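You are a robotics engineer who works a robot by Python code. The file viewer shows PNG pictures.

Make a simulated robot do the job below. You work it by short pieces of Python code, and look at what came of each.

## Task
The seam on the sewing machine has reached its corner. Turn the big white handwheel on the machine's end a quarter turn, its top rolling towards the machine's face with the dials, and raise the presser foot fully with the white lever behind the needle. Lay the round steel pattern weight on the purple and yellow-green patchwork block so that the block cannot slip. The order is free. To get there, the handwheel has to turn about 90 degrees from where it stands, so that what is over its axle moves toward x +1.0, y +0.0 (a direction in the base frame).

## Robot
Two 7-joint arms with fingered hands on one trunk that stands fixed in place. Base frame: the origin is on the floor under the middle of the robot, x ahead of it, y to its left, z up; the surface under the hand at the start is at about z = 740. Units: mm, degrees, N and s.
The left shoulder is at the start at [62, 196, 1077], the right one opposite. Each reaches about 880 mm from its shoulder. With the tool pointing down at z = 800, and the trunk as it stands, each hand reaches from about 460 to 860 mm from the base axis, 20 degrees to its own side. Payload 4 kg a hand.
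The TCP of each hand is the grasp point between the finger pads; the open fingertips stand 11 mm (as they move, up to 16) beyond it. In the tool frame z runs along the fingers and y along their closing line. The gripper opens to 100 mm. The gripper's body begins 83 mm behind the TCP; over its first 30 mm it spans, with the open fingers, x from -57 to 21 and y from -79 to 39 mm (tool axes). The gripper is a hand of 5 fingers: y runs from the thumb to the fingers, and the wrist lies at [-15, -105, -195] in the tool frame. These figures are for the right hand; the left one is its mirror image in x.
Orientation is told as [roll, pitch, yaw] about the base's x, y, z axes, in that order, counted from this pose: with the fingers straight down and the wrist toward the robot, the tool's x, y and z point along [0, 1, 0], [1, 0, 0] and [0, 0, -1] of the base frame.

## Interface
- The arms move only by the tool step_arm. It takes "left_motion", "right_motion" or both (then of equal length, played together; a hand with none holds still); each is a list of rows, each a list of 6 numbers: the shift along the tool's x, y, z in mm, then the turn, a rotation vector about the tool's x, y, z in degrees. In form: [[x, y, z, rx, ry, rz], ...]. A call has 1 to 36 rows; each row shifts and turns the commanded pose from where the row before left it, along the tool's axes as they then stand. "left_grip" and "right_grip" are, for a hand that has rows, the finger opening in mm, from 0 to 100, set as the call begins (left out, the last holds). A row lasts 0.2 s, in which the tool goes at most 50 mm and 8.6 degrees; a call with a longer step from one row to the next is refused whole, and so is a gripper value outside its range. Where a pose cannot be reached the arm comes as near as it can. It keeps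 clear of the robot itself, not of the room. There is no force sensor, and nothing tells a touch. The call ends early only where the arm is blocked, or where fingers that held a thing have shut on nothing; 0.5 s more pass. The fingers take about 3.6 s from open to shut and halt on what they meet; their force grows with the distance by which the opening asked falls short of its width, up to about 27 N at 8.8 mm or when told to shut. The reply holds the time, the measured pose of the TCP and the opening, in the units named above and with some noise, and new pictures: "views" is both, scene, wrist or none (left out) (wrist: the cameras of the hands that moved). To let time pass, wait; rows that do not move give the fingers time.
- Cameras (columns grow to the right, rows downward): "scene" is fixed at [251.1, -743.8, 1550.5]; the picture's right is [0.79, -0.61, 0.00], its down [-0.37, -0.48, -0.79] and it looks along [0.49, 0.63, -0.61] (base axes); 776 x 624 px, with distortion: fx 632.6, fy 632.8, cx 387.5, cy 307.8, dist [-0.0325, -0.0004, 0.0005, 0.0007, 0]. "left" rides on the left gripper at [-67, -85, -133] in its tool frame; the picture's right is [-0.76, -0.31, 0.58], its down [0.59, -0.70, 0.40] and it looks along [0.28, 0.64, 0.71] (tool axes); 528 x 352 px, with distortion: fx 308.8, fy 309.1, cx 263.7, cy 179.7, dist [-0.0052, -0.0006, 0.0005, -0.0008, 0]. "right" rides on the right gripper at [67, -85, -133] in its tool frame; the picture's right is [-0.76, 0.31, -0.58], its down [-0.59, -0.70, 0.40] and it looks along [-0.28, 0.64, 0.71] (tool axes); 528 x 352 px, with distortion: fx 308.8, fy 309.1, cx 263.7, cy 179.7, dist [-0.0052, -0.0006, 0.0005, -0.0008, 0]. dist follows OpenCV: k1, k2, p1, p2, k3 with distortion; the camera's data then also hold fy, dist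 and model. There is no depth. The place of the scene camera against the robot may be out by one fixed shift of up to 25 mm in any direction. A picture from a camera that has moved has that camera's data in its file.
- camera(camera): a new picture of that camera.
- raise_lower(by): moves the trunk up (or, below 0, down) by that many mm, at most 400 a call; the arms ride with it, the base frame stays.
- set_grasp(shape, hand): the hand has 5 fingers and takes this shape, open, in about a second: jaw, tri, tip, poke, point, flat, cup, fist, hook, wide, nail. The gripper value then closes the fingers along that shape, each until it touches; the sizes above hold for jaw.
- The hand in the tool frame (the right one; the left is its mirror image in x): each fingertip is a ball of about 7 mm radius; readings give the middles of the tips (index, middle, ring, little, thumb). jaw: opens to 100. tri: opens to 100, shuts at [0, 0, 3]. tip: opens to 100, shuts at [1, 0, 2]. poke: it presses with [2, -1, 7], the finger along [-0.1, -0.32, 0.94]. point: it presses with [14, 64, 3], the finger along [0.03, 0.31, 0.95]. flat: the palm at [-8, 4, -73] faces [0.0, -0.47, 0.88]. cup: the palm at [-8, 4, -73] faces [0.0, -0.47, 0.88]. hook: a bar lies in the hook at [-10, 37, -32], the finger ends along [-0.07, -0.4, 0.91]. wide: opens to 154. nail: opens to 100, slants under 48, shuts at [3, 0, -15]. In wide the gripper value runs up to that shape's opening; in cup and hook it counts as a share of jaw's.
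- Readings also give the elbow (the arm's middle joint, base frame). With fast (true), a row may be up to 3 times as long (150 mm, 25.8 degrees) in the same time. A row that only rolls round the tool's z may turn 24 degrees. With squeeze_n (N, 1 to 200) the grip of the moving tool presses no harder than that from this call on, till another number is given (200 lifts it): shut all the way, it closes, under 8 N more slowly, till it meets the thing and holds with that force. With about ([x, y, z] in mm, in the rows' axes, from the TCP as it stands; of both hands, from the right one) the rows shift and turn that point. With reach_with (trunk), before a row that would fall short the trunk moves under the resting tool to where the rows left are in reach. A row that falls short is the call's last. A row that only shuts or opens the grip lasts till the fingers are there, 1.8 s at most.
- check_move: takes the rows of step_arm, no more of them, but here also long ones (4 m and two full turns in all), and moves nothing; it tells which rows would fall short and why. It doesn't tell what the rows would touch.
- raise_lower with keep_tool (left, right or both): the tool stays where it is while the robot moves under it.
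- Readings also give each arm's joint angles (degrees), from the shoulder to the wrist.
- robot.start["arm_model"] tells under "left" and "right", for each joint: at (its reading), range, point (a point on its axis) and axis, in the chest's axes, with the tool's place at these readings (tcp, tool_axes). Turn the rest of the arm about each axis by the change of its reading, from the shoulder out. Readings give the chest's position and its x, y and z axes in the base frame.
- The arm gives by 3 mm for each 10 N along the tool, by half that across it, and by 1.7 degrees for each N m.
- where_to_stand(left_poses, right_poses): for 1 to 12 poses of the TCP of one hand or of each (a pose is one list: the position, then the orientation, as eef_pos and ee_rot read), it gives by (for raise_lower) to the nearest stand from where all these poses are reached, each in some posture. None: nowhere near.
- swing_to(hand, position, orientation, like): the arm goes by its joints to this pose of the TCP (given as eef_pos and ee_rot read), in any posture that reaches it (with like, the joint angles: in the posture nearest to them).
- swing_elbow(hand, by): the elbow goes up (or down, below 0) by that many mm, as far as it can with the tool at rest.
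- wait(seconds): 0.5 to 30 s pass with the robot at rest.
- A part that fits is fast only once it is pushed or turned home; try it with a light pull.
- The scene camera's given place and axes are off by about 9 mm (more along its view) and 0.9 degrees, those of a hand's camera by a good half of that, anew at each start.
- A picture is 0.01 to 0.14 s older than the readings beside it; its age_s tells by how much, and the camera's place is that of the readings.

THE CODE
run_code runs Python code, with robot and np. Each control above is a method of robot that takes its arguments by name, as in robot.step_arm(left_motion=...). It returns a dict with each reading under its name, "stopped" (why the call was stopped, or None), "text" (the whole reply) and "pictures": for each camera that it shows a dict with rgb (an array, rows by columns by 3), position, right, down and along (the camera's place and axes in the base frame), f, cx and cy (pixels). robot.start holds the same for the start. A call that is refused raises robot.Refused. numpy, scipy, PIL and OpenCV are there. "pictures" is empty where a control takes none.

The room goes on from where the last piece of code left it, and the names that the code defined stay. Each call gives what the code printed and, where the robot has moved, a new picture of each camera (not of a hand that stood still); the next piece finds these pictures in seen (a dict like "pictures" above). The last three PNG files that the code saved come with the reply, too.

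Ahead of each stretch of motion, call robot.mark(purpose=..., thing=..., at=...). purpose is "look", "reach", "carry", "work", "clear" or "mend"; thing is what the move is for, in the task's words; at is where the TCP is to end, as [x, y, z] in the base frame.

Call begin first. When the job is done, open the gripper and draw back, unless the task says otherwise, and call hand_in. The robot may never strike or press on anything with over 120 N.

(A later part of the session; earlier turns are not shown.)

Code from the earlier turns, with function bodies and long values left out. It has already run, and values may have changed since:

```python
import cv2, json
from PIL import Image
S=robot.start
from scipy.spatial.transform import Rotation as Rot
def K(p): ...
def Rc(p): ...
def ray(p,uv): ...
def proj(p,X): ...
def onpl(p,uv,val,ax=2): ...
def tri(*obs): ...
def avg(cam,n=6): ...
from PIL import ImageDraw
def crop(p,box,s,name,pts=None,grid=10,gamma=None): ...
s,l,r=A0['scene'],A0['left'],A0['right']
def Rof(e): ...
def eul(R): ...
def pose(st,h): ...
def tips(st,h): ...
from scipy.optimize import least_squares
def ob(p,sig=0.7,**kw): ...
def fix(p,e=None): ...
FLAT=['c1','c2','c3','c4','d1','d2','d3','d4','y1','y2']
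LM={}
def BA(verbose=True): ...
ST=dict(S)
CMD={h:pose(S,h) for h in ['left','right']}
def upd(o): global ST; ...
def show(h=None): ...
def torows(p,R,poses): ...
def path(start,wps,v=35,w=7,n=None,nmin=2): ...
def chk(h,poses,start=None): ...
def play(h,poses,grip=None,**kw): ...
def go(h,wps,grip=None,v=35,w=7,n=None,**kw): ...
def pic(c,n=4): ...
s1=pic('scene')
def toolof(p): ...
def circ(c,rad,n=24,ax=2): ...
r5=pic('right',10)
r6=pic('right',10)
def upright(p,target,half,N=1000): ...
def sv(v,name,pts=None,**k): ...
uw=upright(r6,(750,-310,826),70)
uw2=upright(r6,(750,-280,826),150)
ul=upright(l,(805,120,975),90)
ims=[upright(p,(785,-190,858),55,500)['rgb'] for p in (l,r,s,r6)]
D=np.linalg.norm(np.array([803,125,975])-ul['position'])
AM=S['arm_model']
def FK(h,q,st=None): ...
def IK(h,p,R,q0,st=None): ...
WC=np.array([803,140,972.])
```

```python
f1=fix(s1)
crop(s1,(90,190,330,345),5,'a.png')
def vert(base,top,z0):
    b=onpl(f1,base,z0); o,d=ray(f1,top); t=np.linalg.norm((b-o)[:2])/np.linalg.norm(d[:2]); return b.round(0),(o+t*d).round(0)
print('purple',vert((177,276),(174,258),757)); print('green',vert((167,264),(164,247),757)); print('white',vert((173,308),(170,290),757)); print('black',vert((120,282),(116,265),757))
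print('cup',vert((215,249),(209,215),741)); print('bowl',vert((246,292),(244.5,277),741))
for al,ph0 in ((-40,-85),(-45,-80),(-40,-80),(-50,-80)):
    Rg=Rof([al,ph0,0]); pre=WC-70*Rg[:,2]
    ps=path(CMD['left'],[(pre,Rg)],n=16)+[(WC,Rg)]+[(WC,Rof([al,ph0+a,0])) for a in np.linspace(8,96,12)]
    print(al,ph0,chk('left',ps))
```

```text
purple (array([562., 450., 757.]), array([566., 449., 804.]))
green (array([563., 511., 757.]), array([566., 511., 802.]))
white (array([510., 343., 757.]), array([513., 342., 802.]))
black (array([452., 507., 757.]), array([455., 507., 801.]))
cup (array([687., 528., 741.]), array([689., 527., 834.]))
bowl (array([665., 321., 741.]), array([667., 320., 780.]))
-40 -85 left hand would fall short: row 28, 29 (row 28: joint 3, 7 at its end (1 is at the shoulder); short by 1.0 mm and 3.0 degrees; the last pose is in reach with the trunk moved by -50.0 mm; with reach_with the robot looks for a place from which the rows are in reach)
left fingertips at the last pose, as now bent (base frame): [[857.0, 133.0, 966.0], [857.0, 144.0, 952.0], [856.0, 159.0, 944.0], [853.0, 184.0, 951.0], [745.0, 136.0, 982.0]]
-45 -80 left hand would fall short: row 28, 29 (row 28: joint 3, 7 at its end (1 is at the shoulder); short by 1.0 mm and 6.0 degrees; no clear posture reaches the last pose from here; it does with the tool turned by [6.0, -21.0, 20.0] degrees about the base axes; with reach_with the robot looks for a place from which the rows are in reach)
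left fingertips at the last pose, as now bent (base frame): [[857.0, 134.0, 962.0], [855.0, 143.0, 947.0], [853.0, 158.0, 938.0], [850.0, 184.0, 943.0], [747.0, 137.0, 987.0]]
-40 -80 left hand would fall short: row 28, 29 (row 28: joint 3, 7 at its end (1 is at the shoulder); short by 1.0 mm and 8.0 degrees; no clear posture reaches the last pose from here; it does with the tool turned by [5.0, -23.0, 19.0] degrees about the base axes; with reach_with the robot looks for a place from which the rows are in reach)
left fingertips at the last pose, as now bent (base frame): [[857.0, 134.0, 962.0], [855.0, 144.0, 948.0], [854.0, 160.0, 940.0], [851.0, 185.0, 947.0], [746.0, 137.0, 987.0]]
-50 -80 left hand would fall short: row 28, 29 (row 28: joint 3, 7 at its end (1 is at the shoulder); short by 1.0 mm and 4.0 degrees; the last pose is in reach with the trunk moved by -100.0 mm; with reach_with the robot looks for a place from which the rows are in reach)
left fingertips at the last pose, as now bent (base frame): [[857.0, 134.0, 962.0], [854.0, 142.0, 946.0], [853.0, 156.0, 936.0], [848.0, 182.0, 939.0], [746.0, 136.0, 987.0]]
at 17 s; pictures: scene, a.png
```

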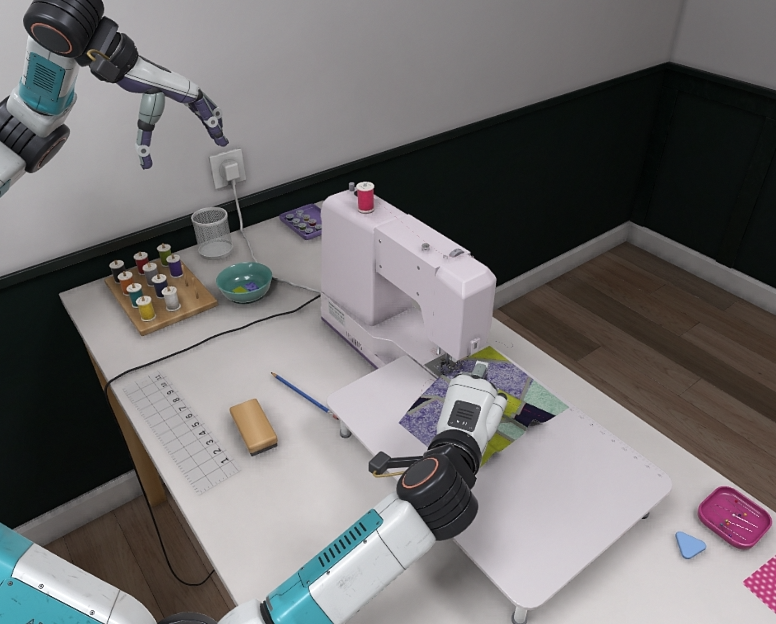

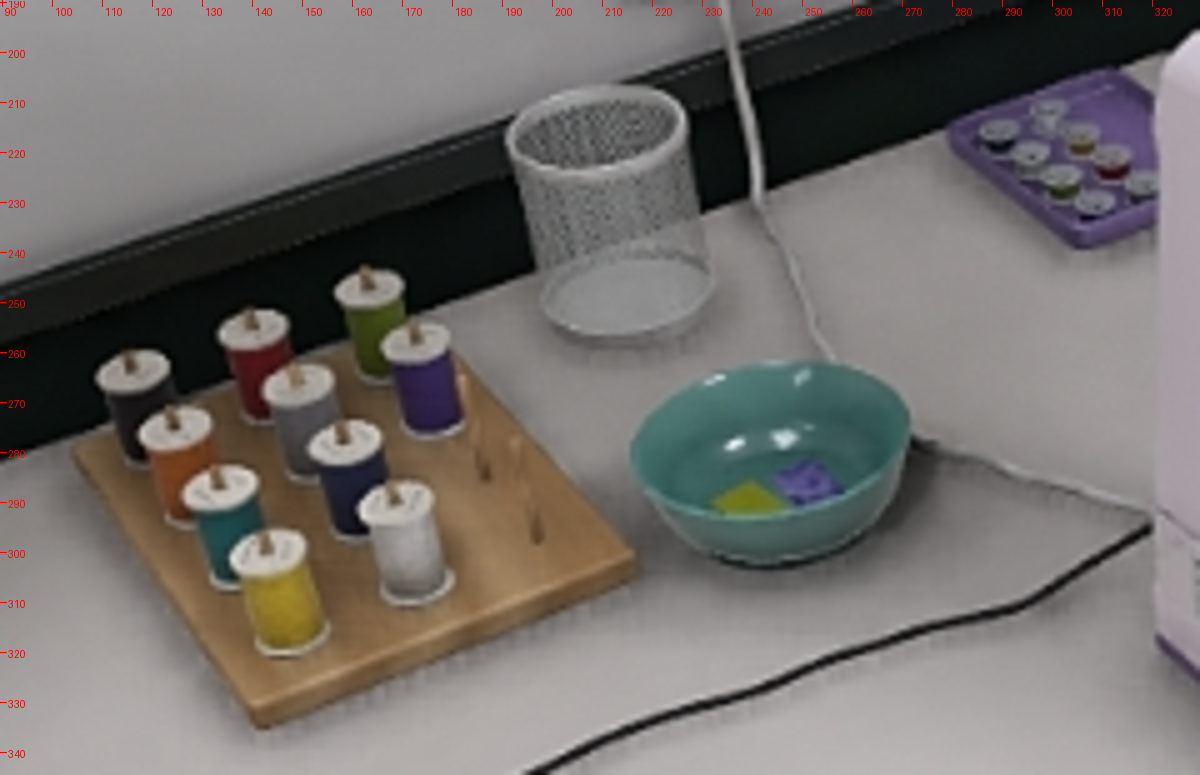

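```python
for al in (-30,-35,-40):
    Rg=Rof([al,-70,0]); pre=WC-70*Rg[:,2]
    ps=path(CMD['left'],[(pre,Rg)],n=14)+path((pre,Rg),[(WC,Rof([al,-90,0]))],n=5)+[(WC,Rof([al,a,0])) for a in [-82,-74,-66,-58,-50,-42,-34,-26,-18,-10,-4,0,2,4,6,8,10]]
    print(al,len(ps),chk('left',ps).split('\n')[0])
```

```text
-30 36 left hand would fall short: row 30 (row 30: joint 3, 7 at its end (1 is at the shoulder); short by 2.0 mm and 4.0 degrees; the last pose is in reach with the trunk moved by -100.0 mm; with reach_with the robot looks for a place from which the rows are in reach)
-35 36 left hand would fall short: row 31 (row 31: joint 3, 7 at its end (1 is at the shoulder); short by 1.0 mm and 3.0 degrees; the last pose is in reach with the trunk moved by -50.0 mm; with reach_with the robot looks for a place from which the rows are in reach)
-40 36 left hand would fall short: row 34 (row 34: joint 3, 7 at its end (1 is at the shoulder); short by 3.0 mm and 3.0 degrees; the last pose is in reach with the trunk moved by -50.0 mm; with reach_with the robot looks for a place from which the rows are in reach)
at 17 s; pictures: scene
```

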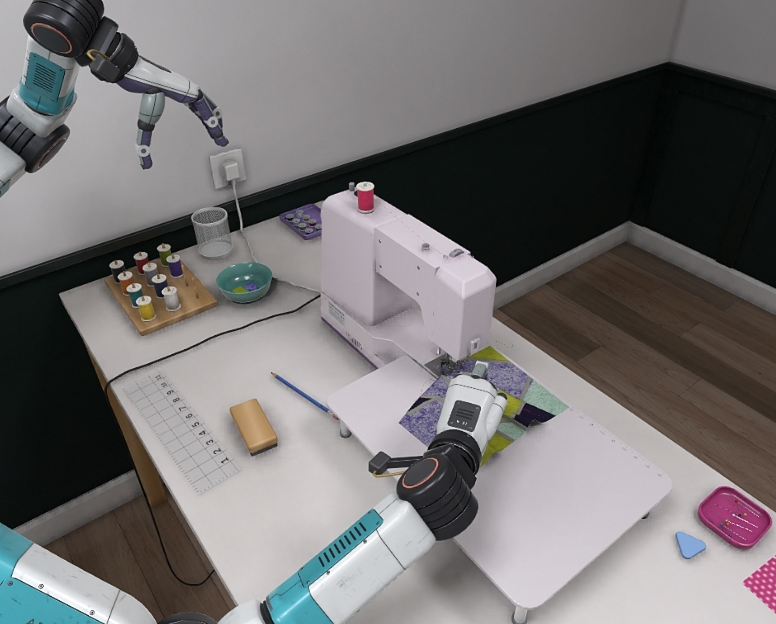

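```python
import re
def scan(al,ph0,pre_ph=-70,WCc=None):
    c=WC if WCc is None else WCc
    Rg=Rof([al,pre_ph,0]); pre=c-70*Rg[:,2]
    angs=list(np.linspace(ph0,ph0+80,11)[1:])+[ph0+84,ph0+88,ph0+91,ph0+94,ph0+97,ph0+100]
    ps=path(CMD['left'],[(pre,Rg)],n=14)+path((pre,Rg),[(c,Rof([al,ph0,0]))],n=6)+[(c,Rof([al,a,0])) for a in angs]
    t=chk('left',ps).split('\n')[0]; m=re.search(r'row (\d+)',t)
    print(al,ph0,(angs[int(m.group(1))-21] if m and int(m.group(1))>20 else None),t[27:150])
for al in (-20,-42,-48,-55):
    for ph0 in (-95,-88,-82): scan(al,ph0)
print(robot.where_to_stand(left_poses=[[*WC,-45,a,0] for a in (-85,-60,-30,0,15)])['text'])
```

```text
-20 -95 None 
-20 -88 None 
-20 -82 15  row 35 (row 35: the arm is stretched; short by 0.0 mm and 3.0 degrees; no clear posture reaches the last pose from here; i
-42 -95 5  row 36 (row 36: joint 3, 7 at its end (1 is at the shoulder); short by 2.0 mm and 4.0 degrees; another posture of the arm 
-42 -88 None 
-42 -82 6  row 32 (row 32: joint 3, 7 at its end (1 is at the shoulder); short by 2.0 mm and 5.0 degrees; no clear posture reaches th
-48 -95 None  row 20, 36 (row 20: the arm is stretched; short by 6.0 mm and 2.0 degrees; another posture of the arm reaches the last pos
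-48 -88 9  row 35, 36 (row 35: joint 3, 7 at its end (1 is at the shoulder); short by 1.0 mm and 3.0 degrees; the last pose is in rea
-48 -82 15  row 35, 36 (row 35: joint 3, 7 at its end (1 is at the shoulder); short by 1.0 mm and 3.0 degrees; no clear posture reache
-55 -95 None  row 18, 19, 20 (row 18: the arm is stretched; short by 7.0 mm and 2.0 degrees; another posture of the arm reaches the last
-55 -88 None  row 19, 20 (row 19: the arm is stretched; short by 9.0 mm and 2.0 degrees; the last pose is in reach with the trunk moved 
-55 -82 None  row 20 (row 20: the arm is stretched; short by 3.0 mm and 0.0 degrees; the last pose is in reach with the trunk moved by -
by: None
at 17 s; pictures: scene
```

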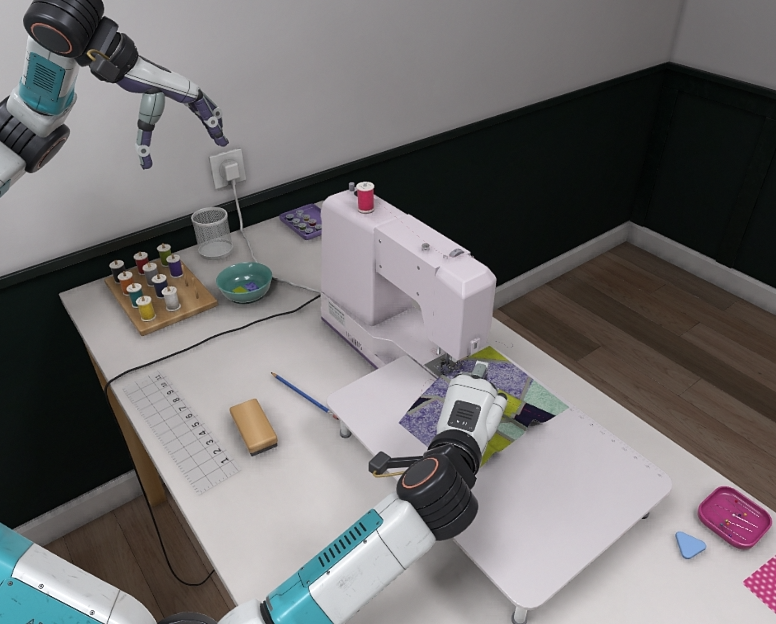

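```python
for al in (-10,-15,-20,-25):
    for ph0 in (-93,-88): scan(al,ph0,-75)
```

```text
-10 -93 None 
-10 -88 9  row 35, 36 (row 35: the arm is stretched; short by 1.0 mm and 3.0 degrees; no clear posture reaches the last pose from her
-15 -93 None 
-15 -88 12  row 36 (row 36: the arm is stretched; short by 0.0 mm and 3.0 degrees; no clear posture reaches the last pose from here; i
-20 -93 None 
-20 -88 None 
-25 -93 None 
-25 -88 -16.0  row 29 (row 29: joint 3 at its end (1 is at the shoulder); short by 0.0 mm and 8.0 degrees; no clear posture reaches the l
at 17 s; pictures: scene
```

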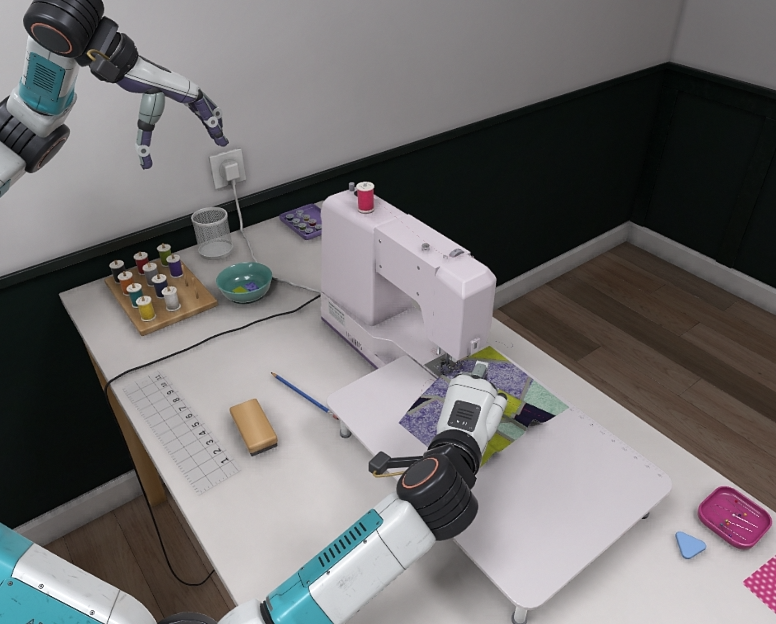

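```python
robot.mark(purpose='reach',thing='big white handwheel',at=[803,141,972])
o=upd(robot.set_grasp(shape='tip',hand='left'))
ps=path(CMD['left'],[((728,195,1000),Rof([-20,-70,0]))],n=14)
print(chk('left',ps+path(ps[-1],[(WC,Rof([-17,-90,0]))],n=6)+[(WC,Rof([-17,a,0])) for a in np.linspace(-90,5,14)[1:]]))
play('left',ps,grip=98)
show()
l1=pic('left',8); STl1=dict(ST)
ul1=upright(l1,(803,140,972),90); sv(ul1,'a.png',pts=np.r_[circ((803,132,971),35,ax=1),circ((803,149,971),35,ax=1)])
```

```text
every row is in reach
left fingertips at the last pose, as now bent (base frame): [[858.0, 138.0, 969.0], [795.0, 156.0, 1000.0], [790.0, 172.0, 1000.0], [792.0, 184.0, 1004.0], [745.0, 138.0, 975.0]]
left pos [729.6, 194.1, 1000.0] rot [-20.5, -70.0, 0.1] gap 98.9 
  cmd [ 728.  195. 1000.] [-20. -70.   0.] 
  tips [[-0.7, 54.5, -0.7], [9.4, -11.8, -32.3], [24.8, -16.4, -39.3], [32.9, -16.3, -49.0], [0.2, -56.8, 3.1]] 
  q [45.5, 39.9, -30.6, 97.0, -32.3, -11.9, 88.0] elbow [250.3, 405.5, 872.9]
right pos [716.2, -325.4, 890.6] rot [-0.1, -45.0, 32.1] gap 63.5 
  cmd [ 715. -325.  890.] [ -0. -45.  32.] 
  tips [[9.0, 39.3, 3.6], [-9.1, 38.3, 3.6], [-24.1, -15.6, -41.2], [-33.3, -15.1, -48.9], [-0.1, -39.5, 2.3]] 
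  q [42.6, 40.8, -8.9, 76.5, 95.7, -43.0, -51.7] elbow [235.5, -414.9, 875.5]
stopped None t 21.0 chest [42.6, 0.5, 1078.4]
at 21 s; pictures: scene, left, a.png
```

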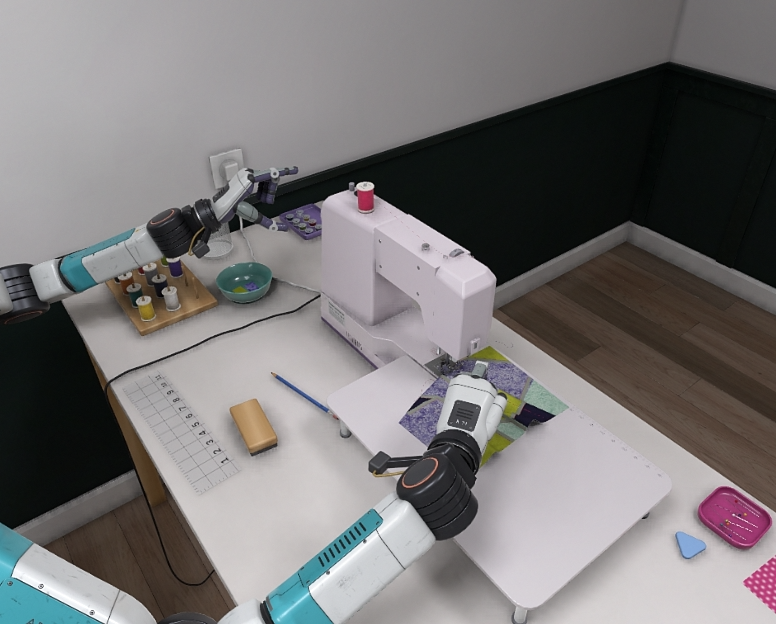

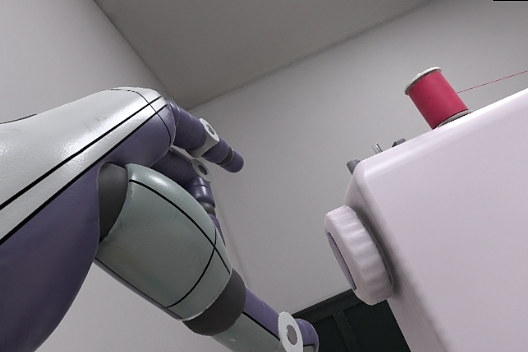

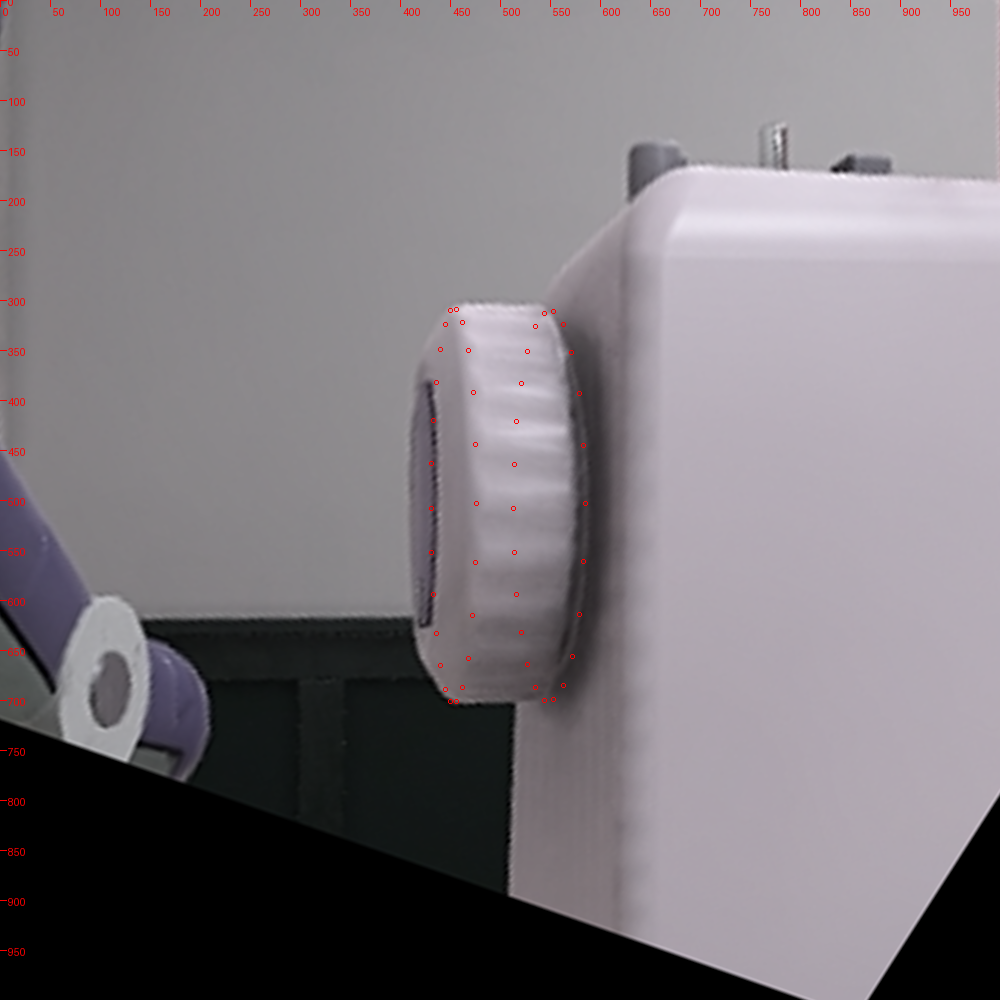

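```python
def fitwheel(obs):
    def f(x):
        out=[]
        for v,uv in obs:
            o,d=ray(v,uv); d2=d[[0,2]]/np.linalg.norm(d[[0,2]]); w=x[:2]-o[[0,2]]; out.append(abs(d2[0]*w[1]-d2[1]*w[0])-x[2])
        return out
    o=least_squares(f,[803,971,35]); return o.x,o.fun
print(fitwheel([(ul,(420,313)),(ul,(355,696)),(ul1,(500,303)),(ul1,(490,702))]))
print(onpl(ul1,(457,304),800,0),onpl(ul1,(545,304),800,0),onpl(ul1,(482,500),768,0),onpl(ul1,(574,500),768,0),onpl(ul1,(411,500),803,0),onpl(ul1,(622,600),772,0))
WC=np.array([802.5,141.5,972.])
def wheelpose(ph,al=-17):
    R=Rof([al,ph,0]); return (WC-R@np.array([0,-1,3.]),R)
for al in (-14,-17,-20):
  for ph0 in (-92,-90,-88):
    ps=path(CMD['left'],[wheelpose(ph0,al)],n=8)
    print(al,ph0,chk('left',ps+[wheelpose(a,al) for a in np.linspace(ph0,ph0+96,17)[1:]]).split('\n')[0])
```

```text
(array([802.415, 971.574,  35.287]), array([-0.106, -0.14 ,  0.116,  0.13 ]))
[ 800.     148.171 1006.689] [ 800.     132.306 1007.077] [768.    148.143 971.409] [768.    133.74  971.445] [803.    156.044 971.96 ] [772.    125.143 955.652]
-14 -92 every row is in reach
-14 -90 every row is in reach
-14 -88 every row is in reach
-17 -92 every row is in reach
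-17 -90 every row is in reach
-17 -88 every row is in reach
-20 -92 every row is in reach
-20 -90 every row is in reach
-20 -88 every row is in reach
at 21 s; pictures: scene
```

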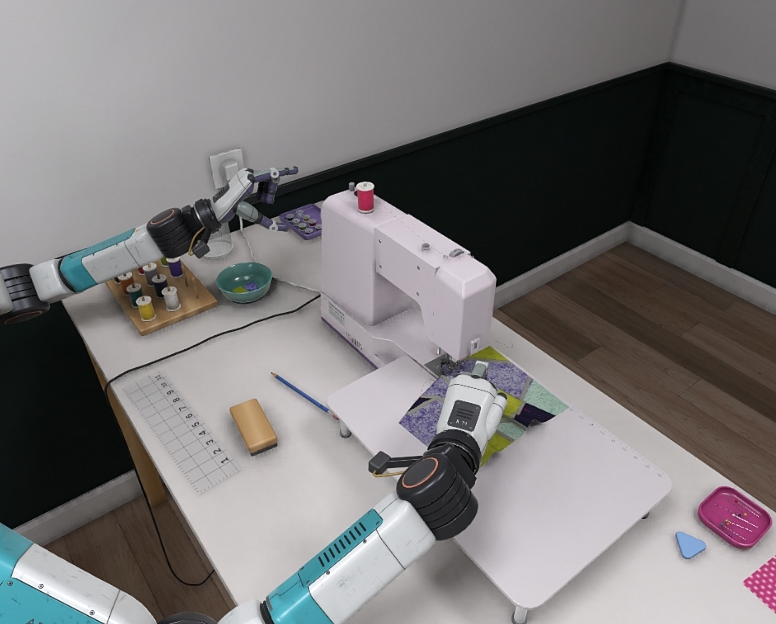

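```python
WC=np.array([802.4,141.5,971.8])
for al in (-22,-24,-27,-30):
  for ph0 in (-91,-88):
    ps=path(CMD['left'],[(wheelpose(ph0,al)[0]+[-14,22,3],Rof([al,ph0+3,0])),wheelpose(ph0,al)],n=8)
    print(al,ph0,chk('left',ps+[wheelpose(a,al) for a in np.linspace(ph0,ph0+96,17)[1:]]).split('\n')[0][:120])
```

```text
-22 -91 every row is in reach
-22 -88 every row is in reach
-24 -91 every row is in reach
-24 -88 every row is in reach
-27 -91 every row is in reach
-27 -88 every row is in reach
-30 -91 every row is in reach
-30 -88 every row is in reach
at 21 s; pictures: scene
```

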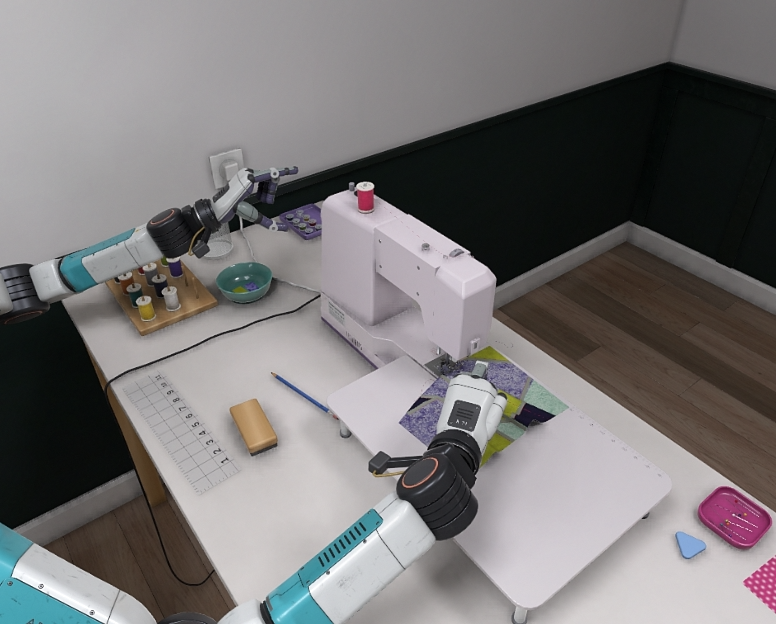

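```python
AL=-27; PH0=-89
ps=path(CMD['left'],[(wheelpose(PH0,AL)[0]+[-14,22,3],Rof([AL,PH0+3,0])),wheelpose(PH0,AL)],n=8)
play('left',ps,grip=88)
show('left')
l2=pic('left',8); STl2=dict(ST); print(toolof(l2)[0],eul(toolof(l2)[1]),tips(ST,'left'))
ul2=upright(l2,(803,140,972),70); sv(ul2,'a.png',pts=np.r_[circ((802.4,133,971.6),35.3,ax=1),circ((802.4,148,971.6),35.3,ax=1),tips(ST,'left')])
print(chk('left',[wheelpose(a,AL) for a in np.linspace(PH0,PH0+96,17)[1:]]))
```

```text
left pos [800.7, 142.0, 974.9] rot [-30.6, -89.2, 3.2] gap 90.0 
  cmd [799.7 142.9 972.8] [-27. -89.   0.] 
  tips [[-0.3, 49.9, 1.4], [9.5, -10.3, -32.7], [23.7, -16.5, -40.3], [32.9, -16.3, -49.0], [0.1, -51.8, 3.3]] 
  q [50.7, 2.9, 4.3, 57.6, -43.8, 39.2, 56.9] elbow [317.0, 215.9, 846.6]
stopped None t 23.6 chest [43.8, 0.1, 1079.9]
[801.514 140.978 975.684] [-27.24  -89.15    0.042] [[ 802.5    141.128 1024.78 ]
 [ 775.899  165.475  964.926]
 [ 775.6    181.575  958.717]
 [ 772.113  193.746  958.957]
 [ 802.953  140.53   923.065]]
every row is in reach
left fingertips at the last pose, as now bent (base frame): [[853.0, 141.0, 969.0], [796.0, 165.0, 1002.0], [791.0, 182.0, 1003.0], [792.0, 193.0, 1006.0], [752.0, 141.0, 979.0]]
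at 24 s; pictures: scene, left, a.png
```

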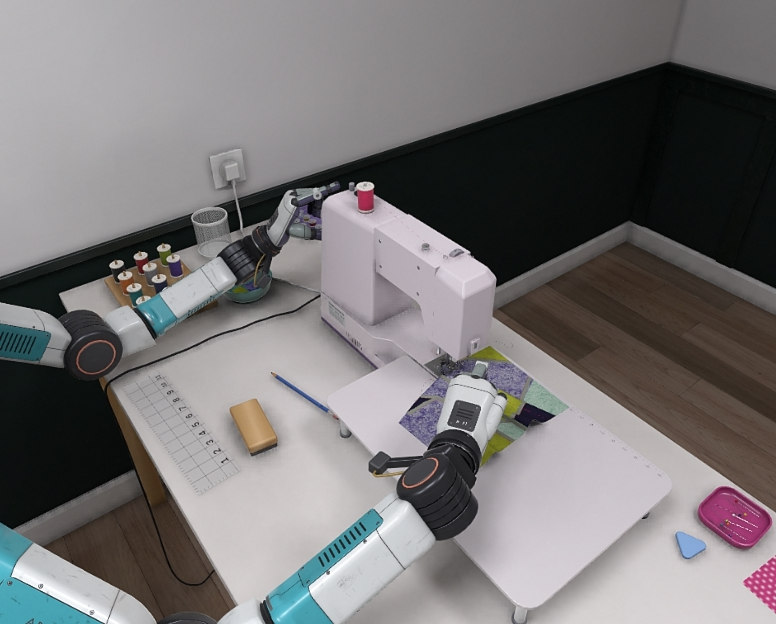

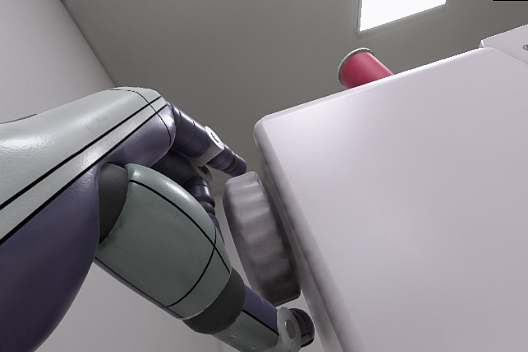

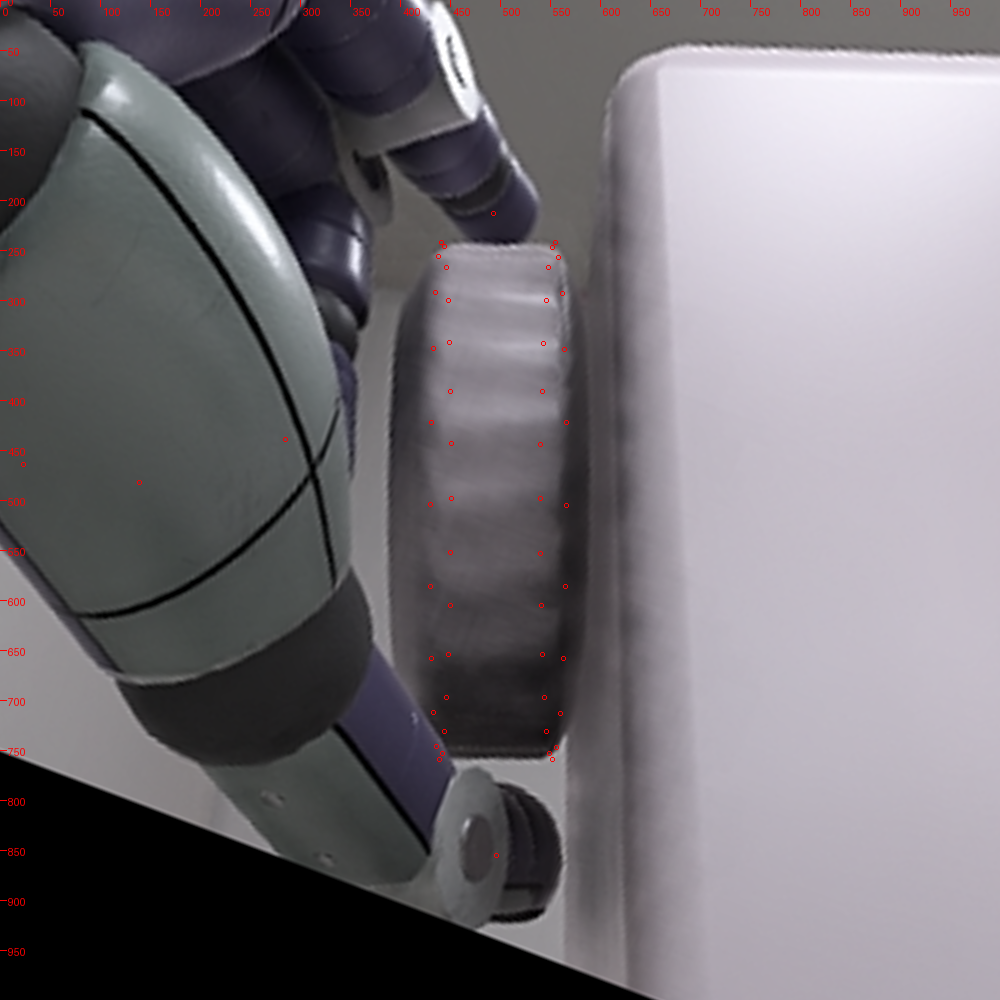

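```python
r7=pic('right',8)
robot.mark(purpose='work',thing='big white handwheel',at=[802,142,975])
WC=np.array([801.8,142.0,970.0])
play('left',[wheelpose(PH0,AL)]*5,grip=58,squeeze_n=20)
show('left')
l3=pic('left',8); STl3=dict(ST); print(toolof(l3)[0],eul(toolof(l3)[1]),tips(ST,'left'))
ul3=upright(l3,(803,140,972),70); sv(ul3,'a.png',pts=np.r_[circ((802.4,133,971.6),35.3,ax=1),circ((802.4,148,971.6),35.3,ax=1),tips(ST,'left')])
print(chk('left',[wheelpose(a,AL) for a in np.linspace(PH0,PH0+96,17)[1:]]))
```

```text
left pos [798.0, 142.8, 971.7] rot [-27.2, -89.2, -0.2] gap 60.2 
  cmd [799.1 143.4 971. ] [-27. -89.  -0.] 
  tips [[-0.4, 35.5, 4.6], [7.6, -14.9, -39.7], [24.5, -18.1, -45.9], [31.3, -16.8, -55.8], [0.1, -41.0, 3.0]] 
  q [50.5, 2.9, 4.3, 57.7, -43.8, 39.3, 56.8] elbow [316.4, 216.2, 844.5]
stopped None t 25.1 chest [43.6, -0.0, 1079.9]
[798.95  141.94  974.214] [-30.23  -89.121   3.142] [[ 802.395  140.326 1007.142]
 [ 766.046  167.818  957.246]
 [ 768.274  185.676  954.015]
 [ 762.633  196.269  955.395]
 [ 800.137  141.51   930.666]]
every row is in reach
left fingertips at the last pose, as now bent (base frame): [[839.0, 140.0, 966.0], [792.0, 167.0, 1006.0], [789.0, 185.0, 1006.0], [791.0, 195.0, 1011.0], [762.0, 141.0, 976.0]]
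at 25 s; pictures: scene, left, a.png
```

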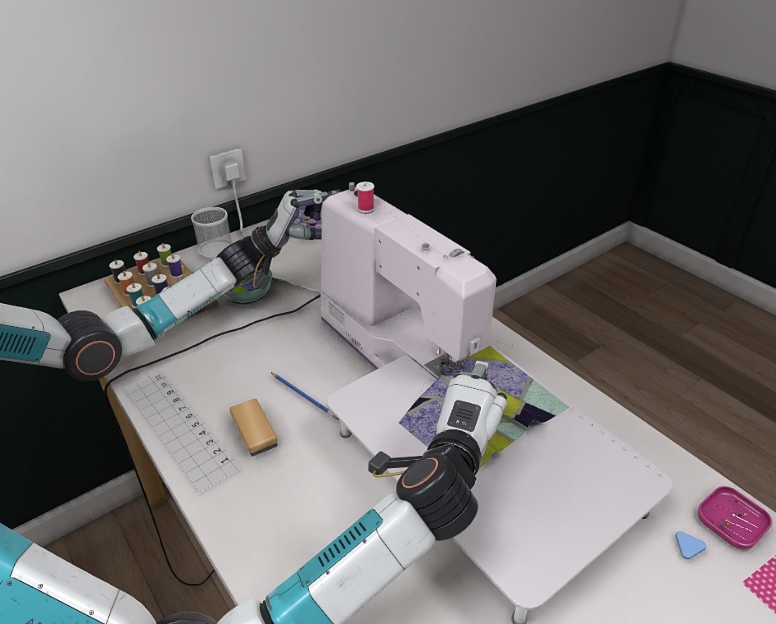

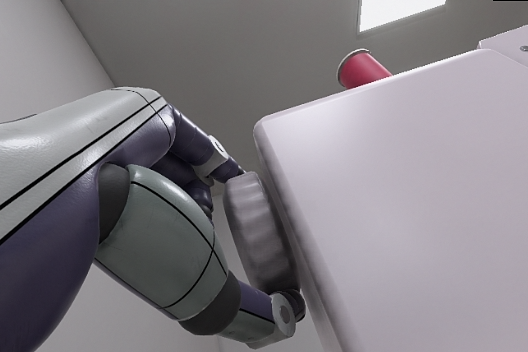

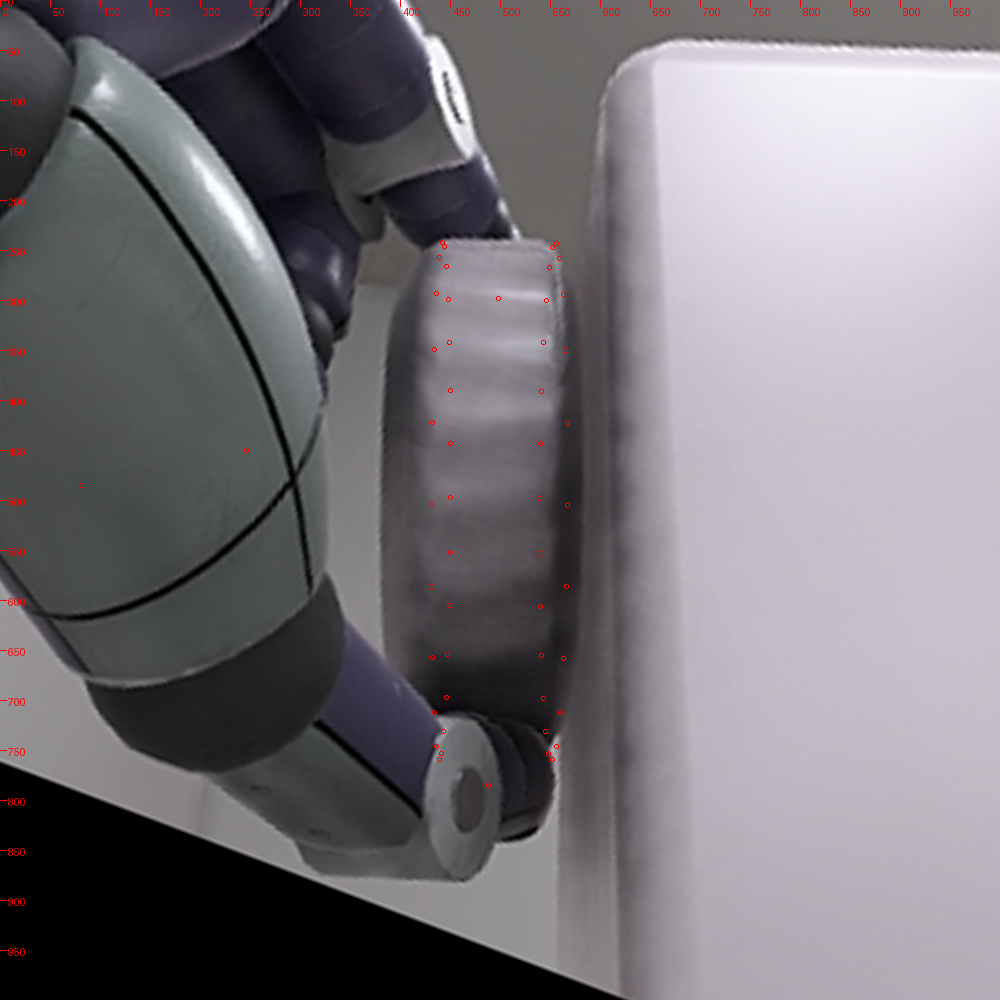

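```python
def ribs(p,c=(802.4,971.6),rad=35.2,ys=(137,139,141,143,145)):
    q=fix(p); o=q['position']; a0=np.degrees(np.arctan2(o[0]-c[0],o[2]-c[1]))
    a=np.arange(round(a0)-70,round(a0)+70,.25); yy=np.arange(126,158,.25)
    A,Y=np.meshgrid(np.radians(a),yy); X=np.stack([c[0]+rad*np.sin(A),Y,c[1]+rad*np.cos(A)],-1)
    uv=proj(q,X.reshape(-1,3)).reshape(*A.shape,2).astype('f4'); return a,cv2.remap(p['rgb'],uv[...,0],uv[...,1],cv2.INTER_CUBIC)
play('left',[wheelpose(PH0+a,AL) for a in (2.5,7,12.5,18,22.5)])
show('left')
l4=pic('left',8); r8=pic('right',8)
def side(ps,box,sc,name,gamma=None):
    a=np.hstack([p['rgb'][box[1]:box[3],box[0]:box[2]] for p in ps]); Image.fromarray(a).resize((a.shape[1]*sc,a.shape[0]*sc),Image.BICUBIC).save(name)
side([l3,l4],(190,130,320,352),5,'a.png')
Image.fromarray(np.hstack([upright(p,(790,-200,850),45,600)['rgb'] for p in (r7,r8)])).save('b.png')
```

```text
left pos [800.3, 140.8, 972.7] rot [-27.5, -66.7, 0.3] gap 62.4 
  cmd [799.7 143.4 972. ] [-27.  -66.5  -0. ] 
  tips [[-0.4, 35.5, 4.6], [9.0, -15.2, -48.9], [22.9, -18.7, -54.1], [32.0, -16.8, -62.4], [-0.1, -41.9, 3.1]] 
  q [54.5, 26.6, -32.1, 74.9, -45.5, 1.3, 99.0] elbow [304.3, 336.2, 881.2]
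stopped None t 26.6 chest [43.9, -0.2, 1079.9]
at 27 s; pictures: scene, left, a.png, b.png
```

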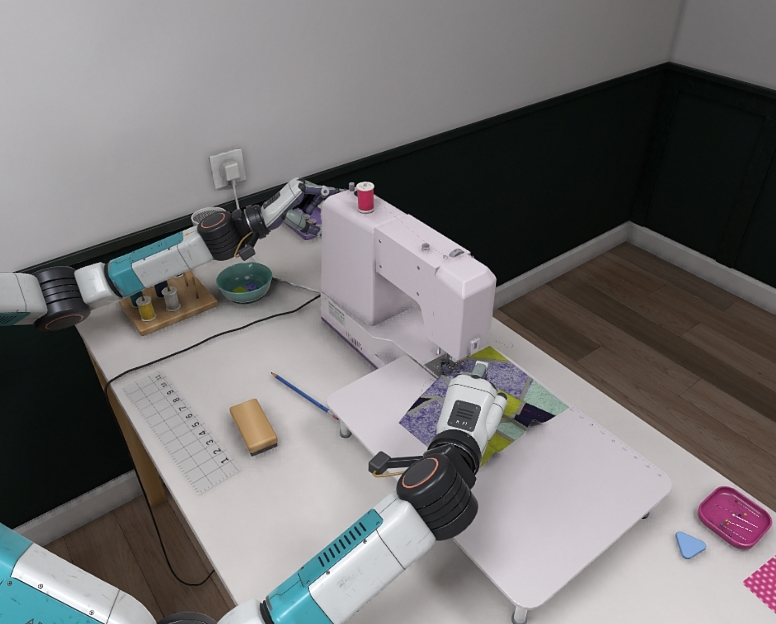

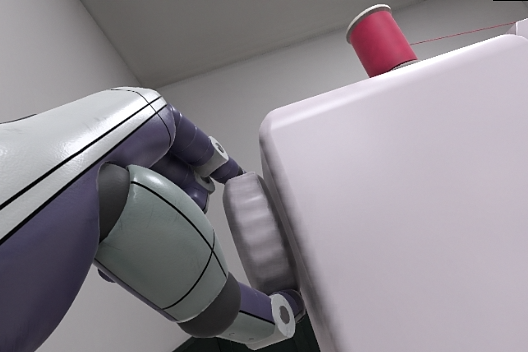

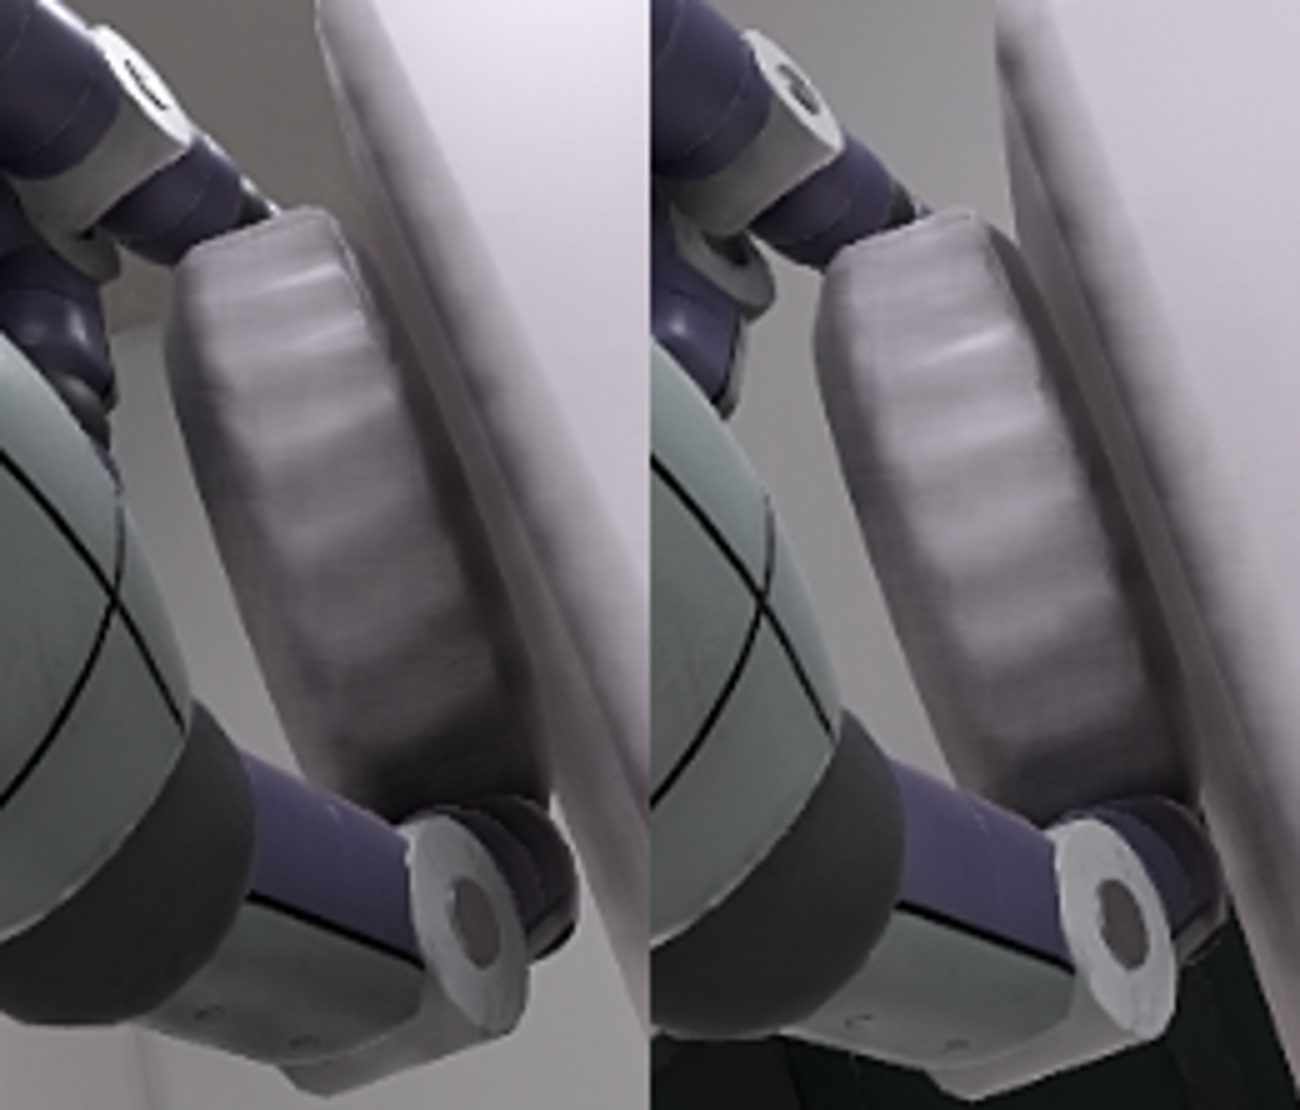

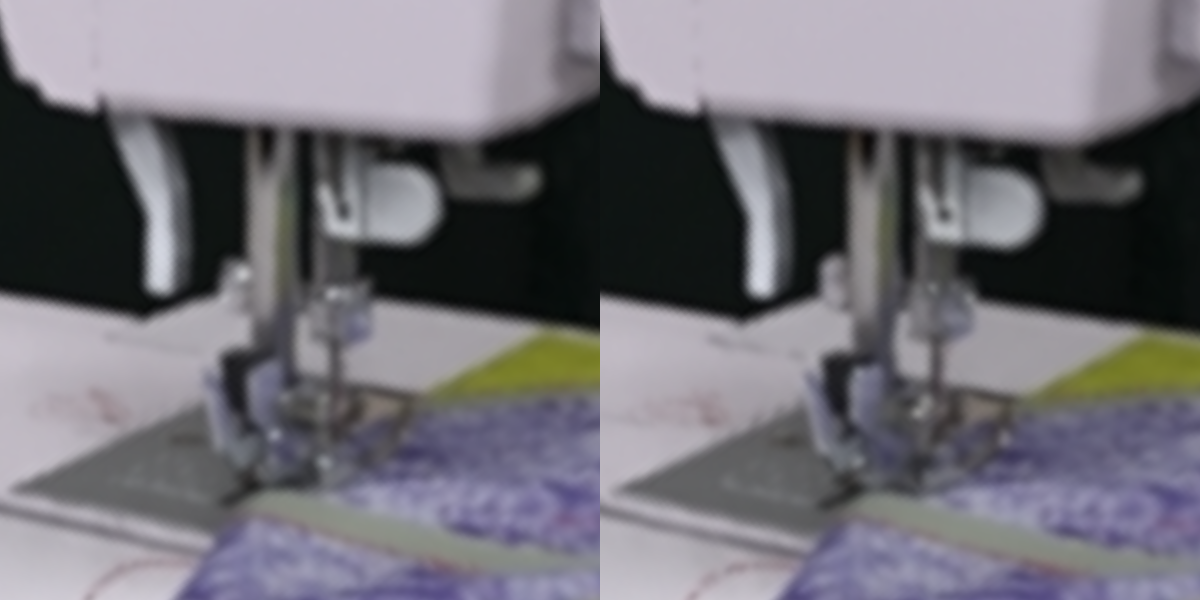

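```python
def strip(ps,name):
    H=128; im=np.zeros((H*len(ps),1200,3),np.uint8)
    for i,p in enumerate(ps):
        a,b=ribs(p); j=int(round((a[0]+200)*4)); im[i*H:(i+1)*H,j:j+len(a)]=b
    I=Image.fromarray(im); d=ImageDraw.Draw(I)
    for a in range(-195,100,15): d.line([(a+200)*4,0,(a+200)*4,8],fill='red'); d.text(((a+200)*4+2,8),str(a),fill='red')
    I.save(name)
from scipy.ndimage import gaussian_filter1d as gf
from scipy.signal import find_peaks
def phase(p):
    a,b=ribs(p); g=b[40:80].astype(float).mean((0,2)); d=gf(np.log(g),3,order=1); d-=gf(d,30)
    k=find_peaks(d,distance=36)[0]; return a[k]
strip([l,l1,l2,l3,l4],'a.png')
for p in (l,l1,l2,l3,l4): print(phase(p))
rest=[wheelpose(PH0+a,AL) for a in (25,29.5,35,41,47,53,59,65,71,77,82.5,87,90,91)]
print(chk('left',rest))
```

```text
[-105.75  -91.75  -77.    -62.25  -47.    -33.5   -20.     -6.5     6.75   17.5 ]
[-149.5  -137.25 -121.5  -106.75  -89.    -74.    -62.75  -51.    -32.25  -23.25]
[-185.   -169.5  -150.   -132.75 -118.75 -105.    -92.75  -77.5   -66.25  -54.75]
[-187.5  -171.5  -162.5  -151.   -136.25 -119.   -104.5   -92.25  -76.5   -64.75  -50.5 ]
[-154.25 -142.75 -131.   -115.5  -101.25  -85.    -70.25  -59.75  -33.5 ]
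every row is in reach
left fingertips at the last pose, as now bent (base frame): [[839.0, 140.0, 969.0], [789.0, 171.0, 1014.0], [785.0, 187.0, 1012.0], [787.0, 199.0, 1016.0], [761.0, 140.0, 973.0]]
at 27 s; pictures: scene, a.png
```

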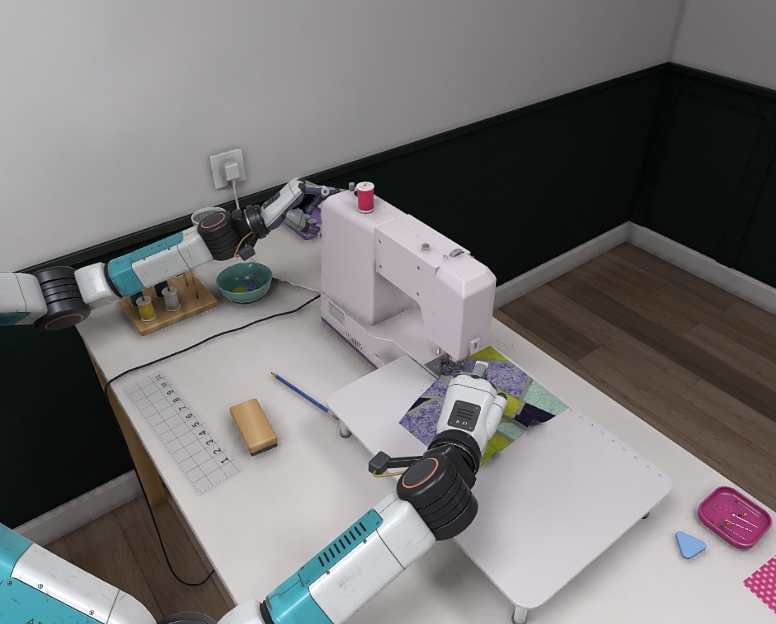

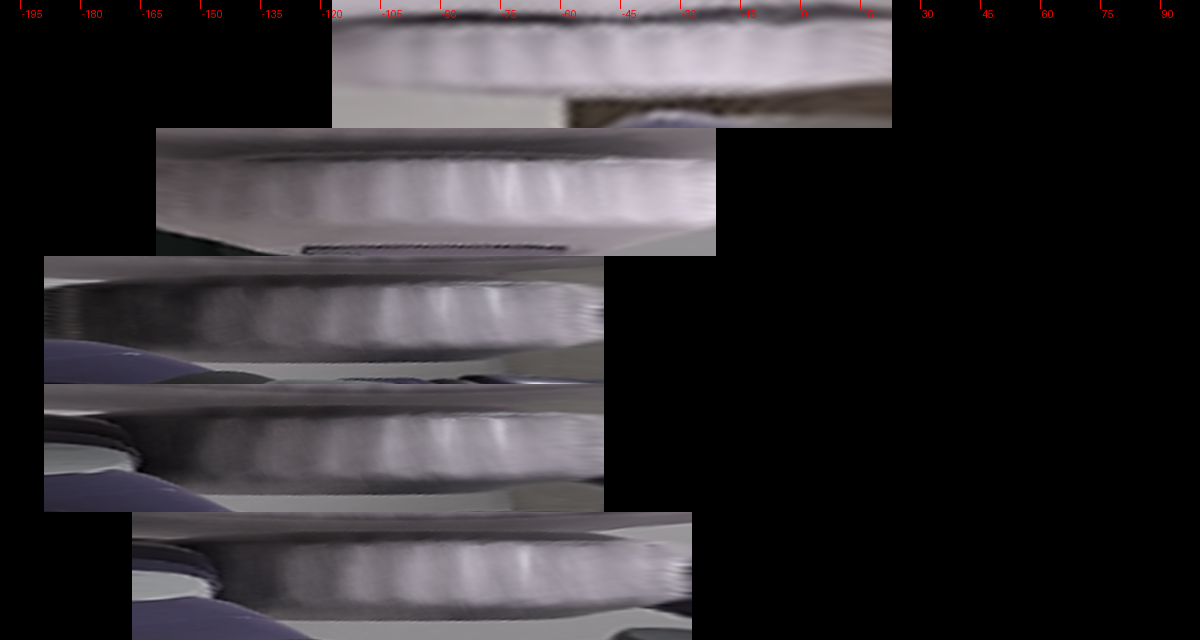

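```python
rest=[wheelpose(PH0+a,AL) for a in (25,29.5,35,41,47,53,59,65,71,77,82.5,87,90.5,92)]
play('left',rest)
show('left')
l5=pic('left',8); r9=pic('right',8)
side([l3,l4,l5],(190,130,320,352),3,'a.png')
Image.fromarray(np.hstack([upright(p,(790,-200,850),45,500)['rgb'] for p in (r7,r8,r9)])).save('b.png')
strip([l,l1,l3,l4,l5],'c.png'); print(phase(l5))
```

```text
left pos [804.2, 141.6, 972.9] rot [-27.2, 2.7, -0.5] gap 62.0 
  cmd [802.9 143.4 972.6] [-27.   3.   0.] 
  tips [[1.6, 36.6, 4.5], [9.0, -15.2, -48.9], [22.9, -18.7, -54.1], [32.4, -16.1, -61.9], [1.1, -41.0, 3.5]] 
  q [93.7, 16.8, -49.4, 34.0, 70.3, -67.7, 18.6] elbow [396.2, 272.5, 1069.7]
stopped None t 31.2 chest [43.6, 0.3, 1079.3]
[-95.25 -80.25 -64.5  -48.75 -33.75 -22.5   -8.75   5.    17.25  35.25]
at 31 s; pictures: scene, left, a.png, b.png, c.png
```

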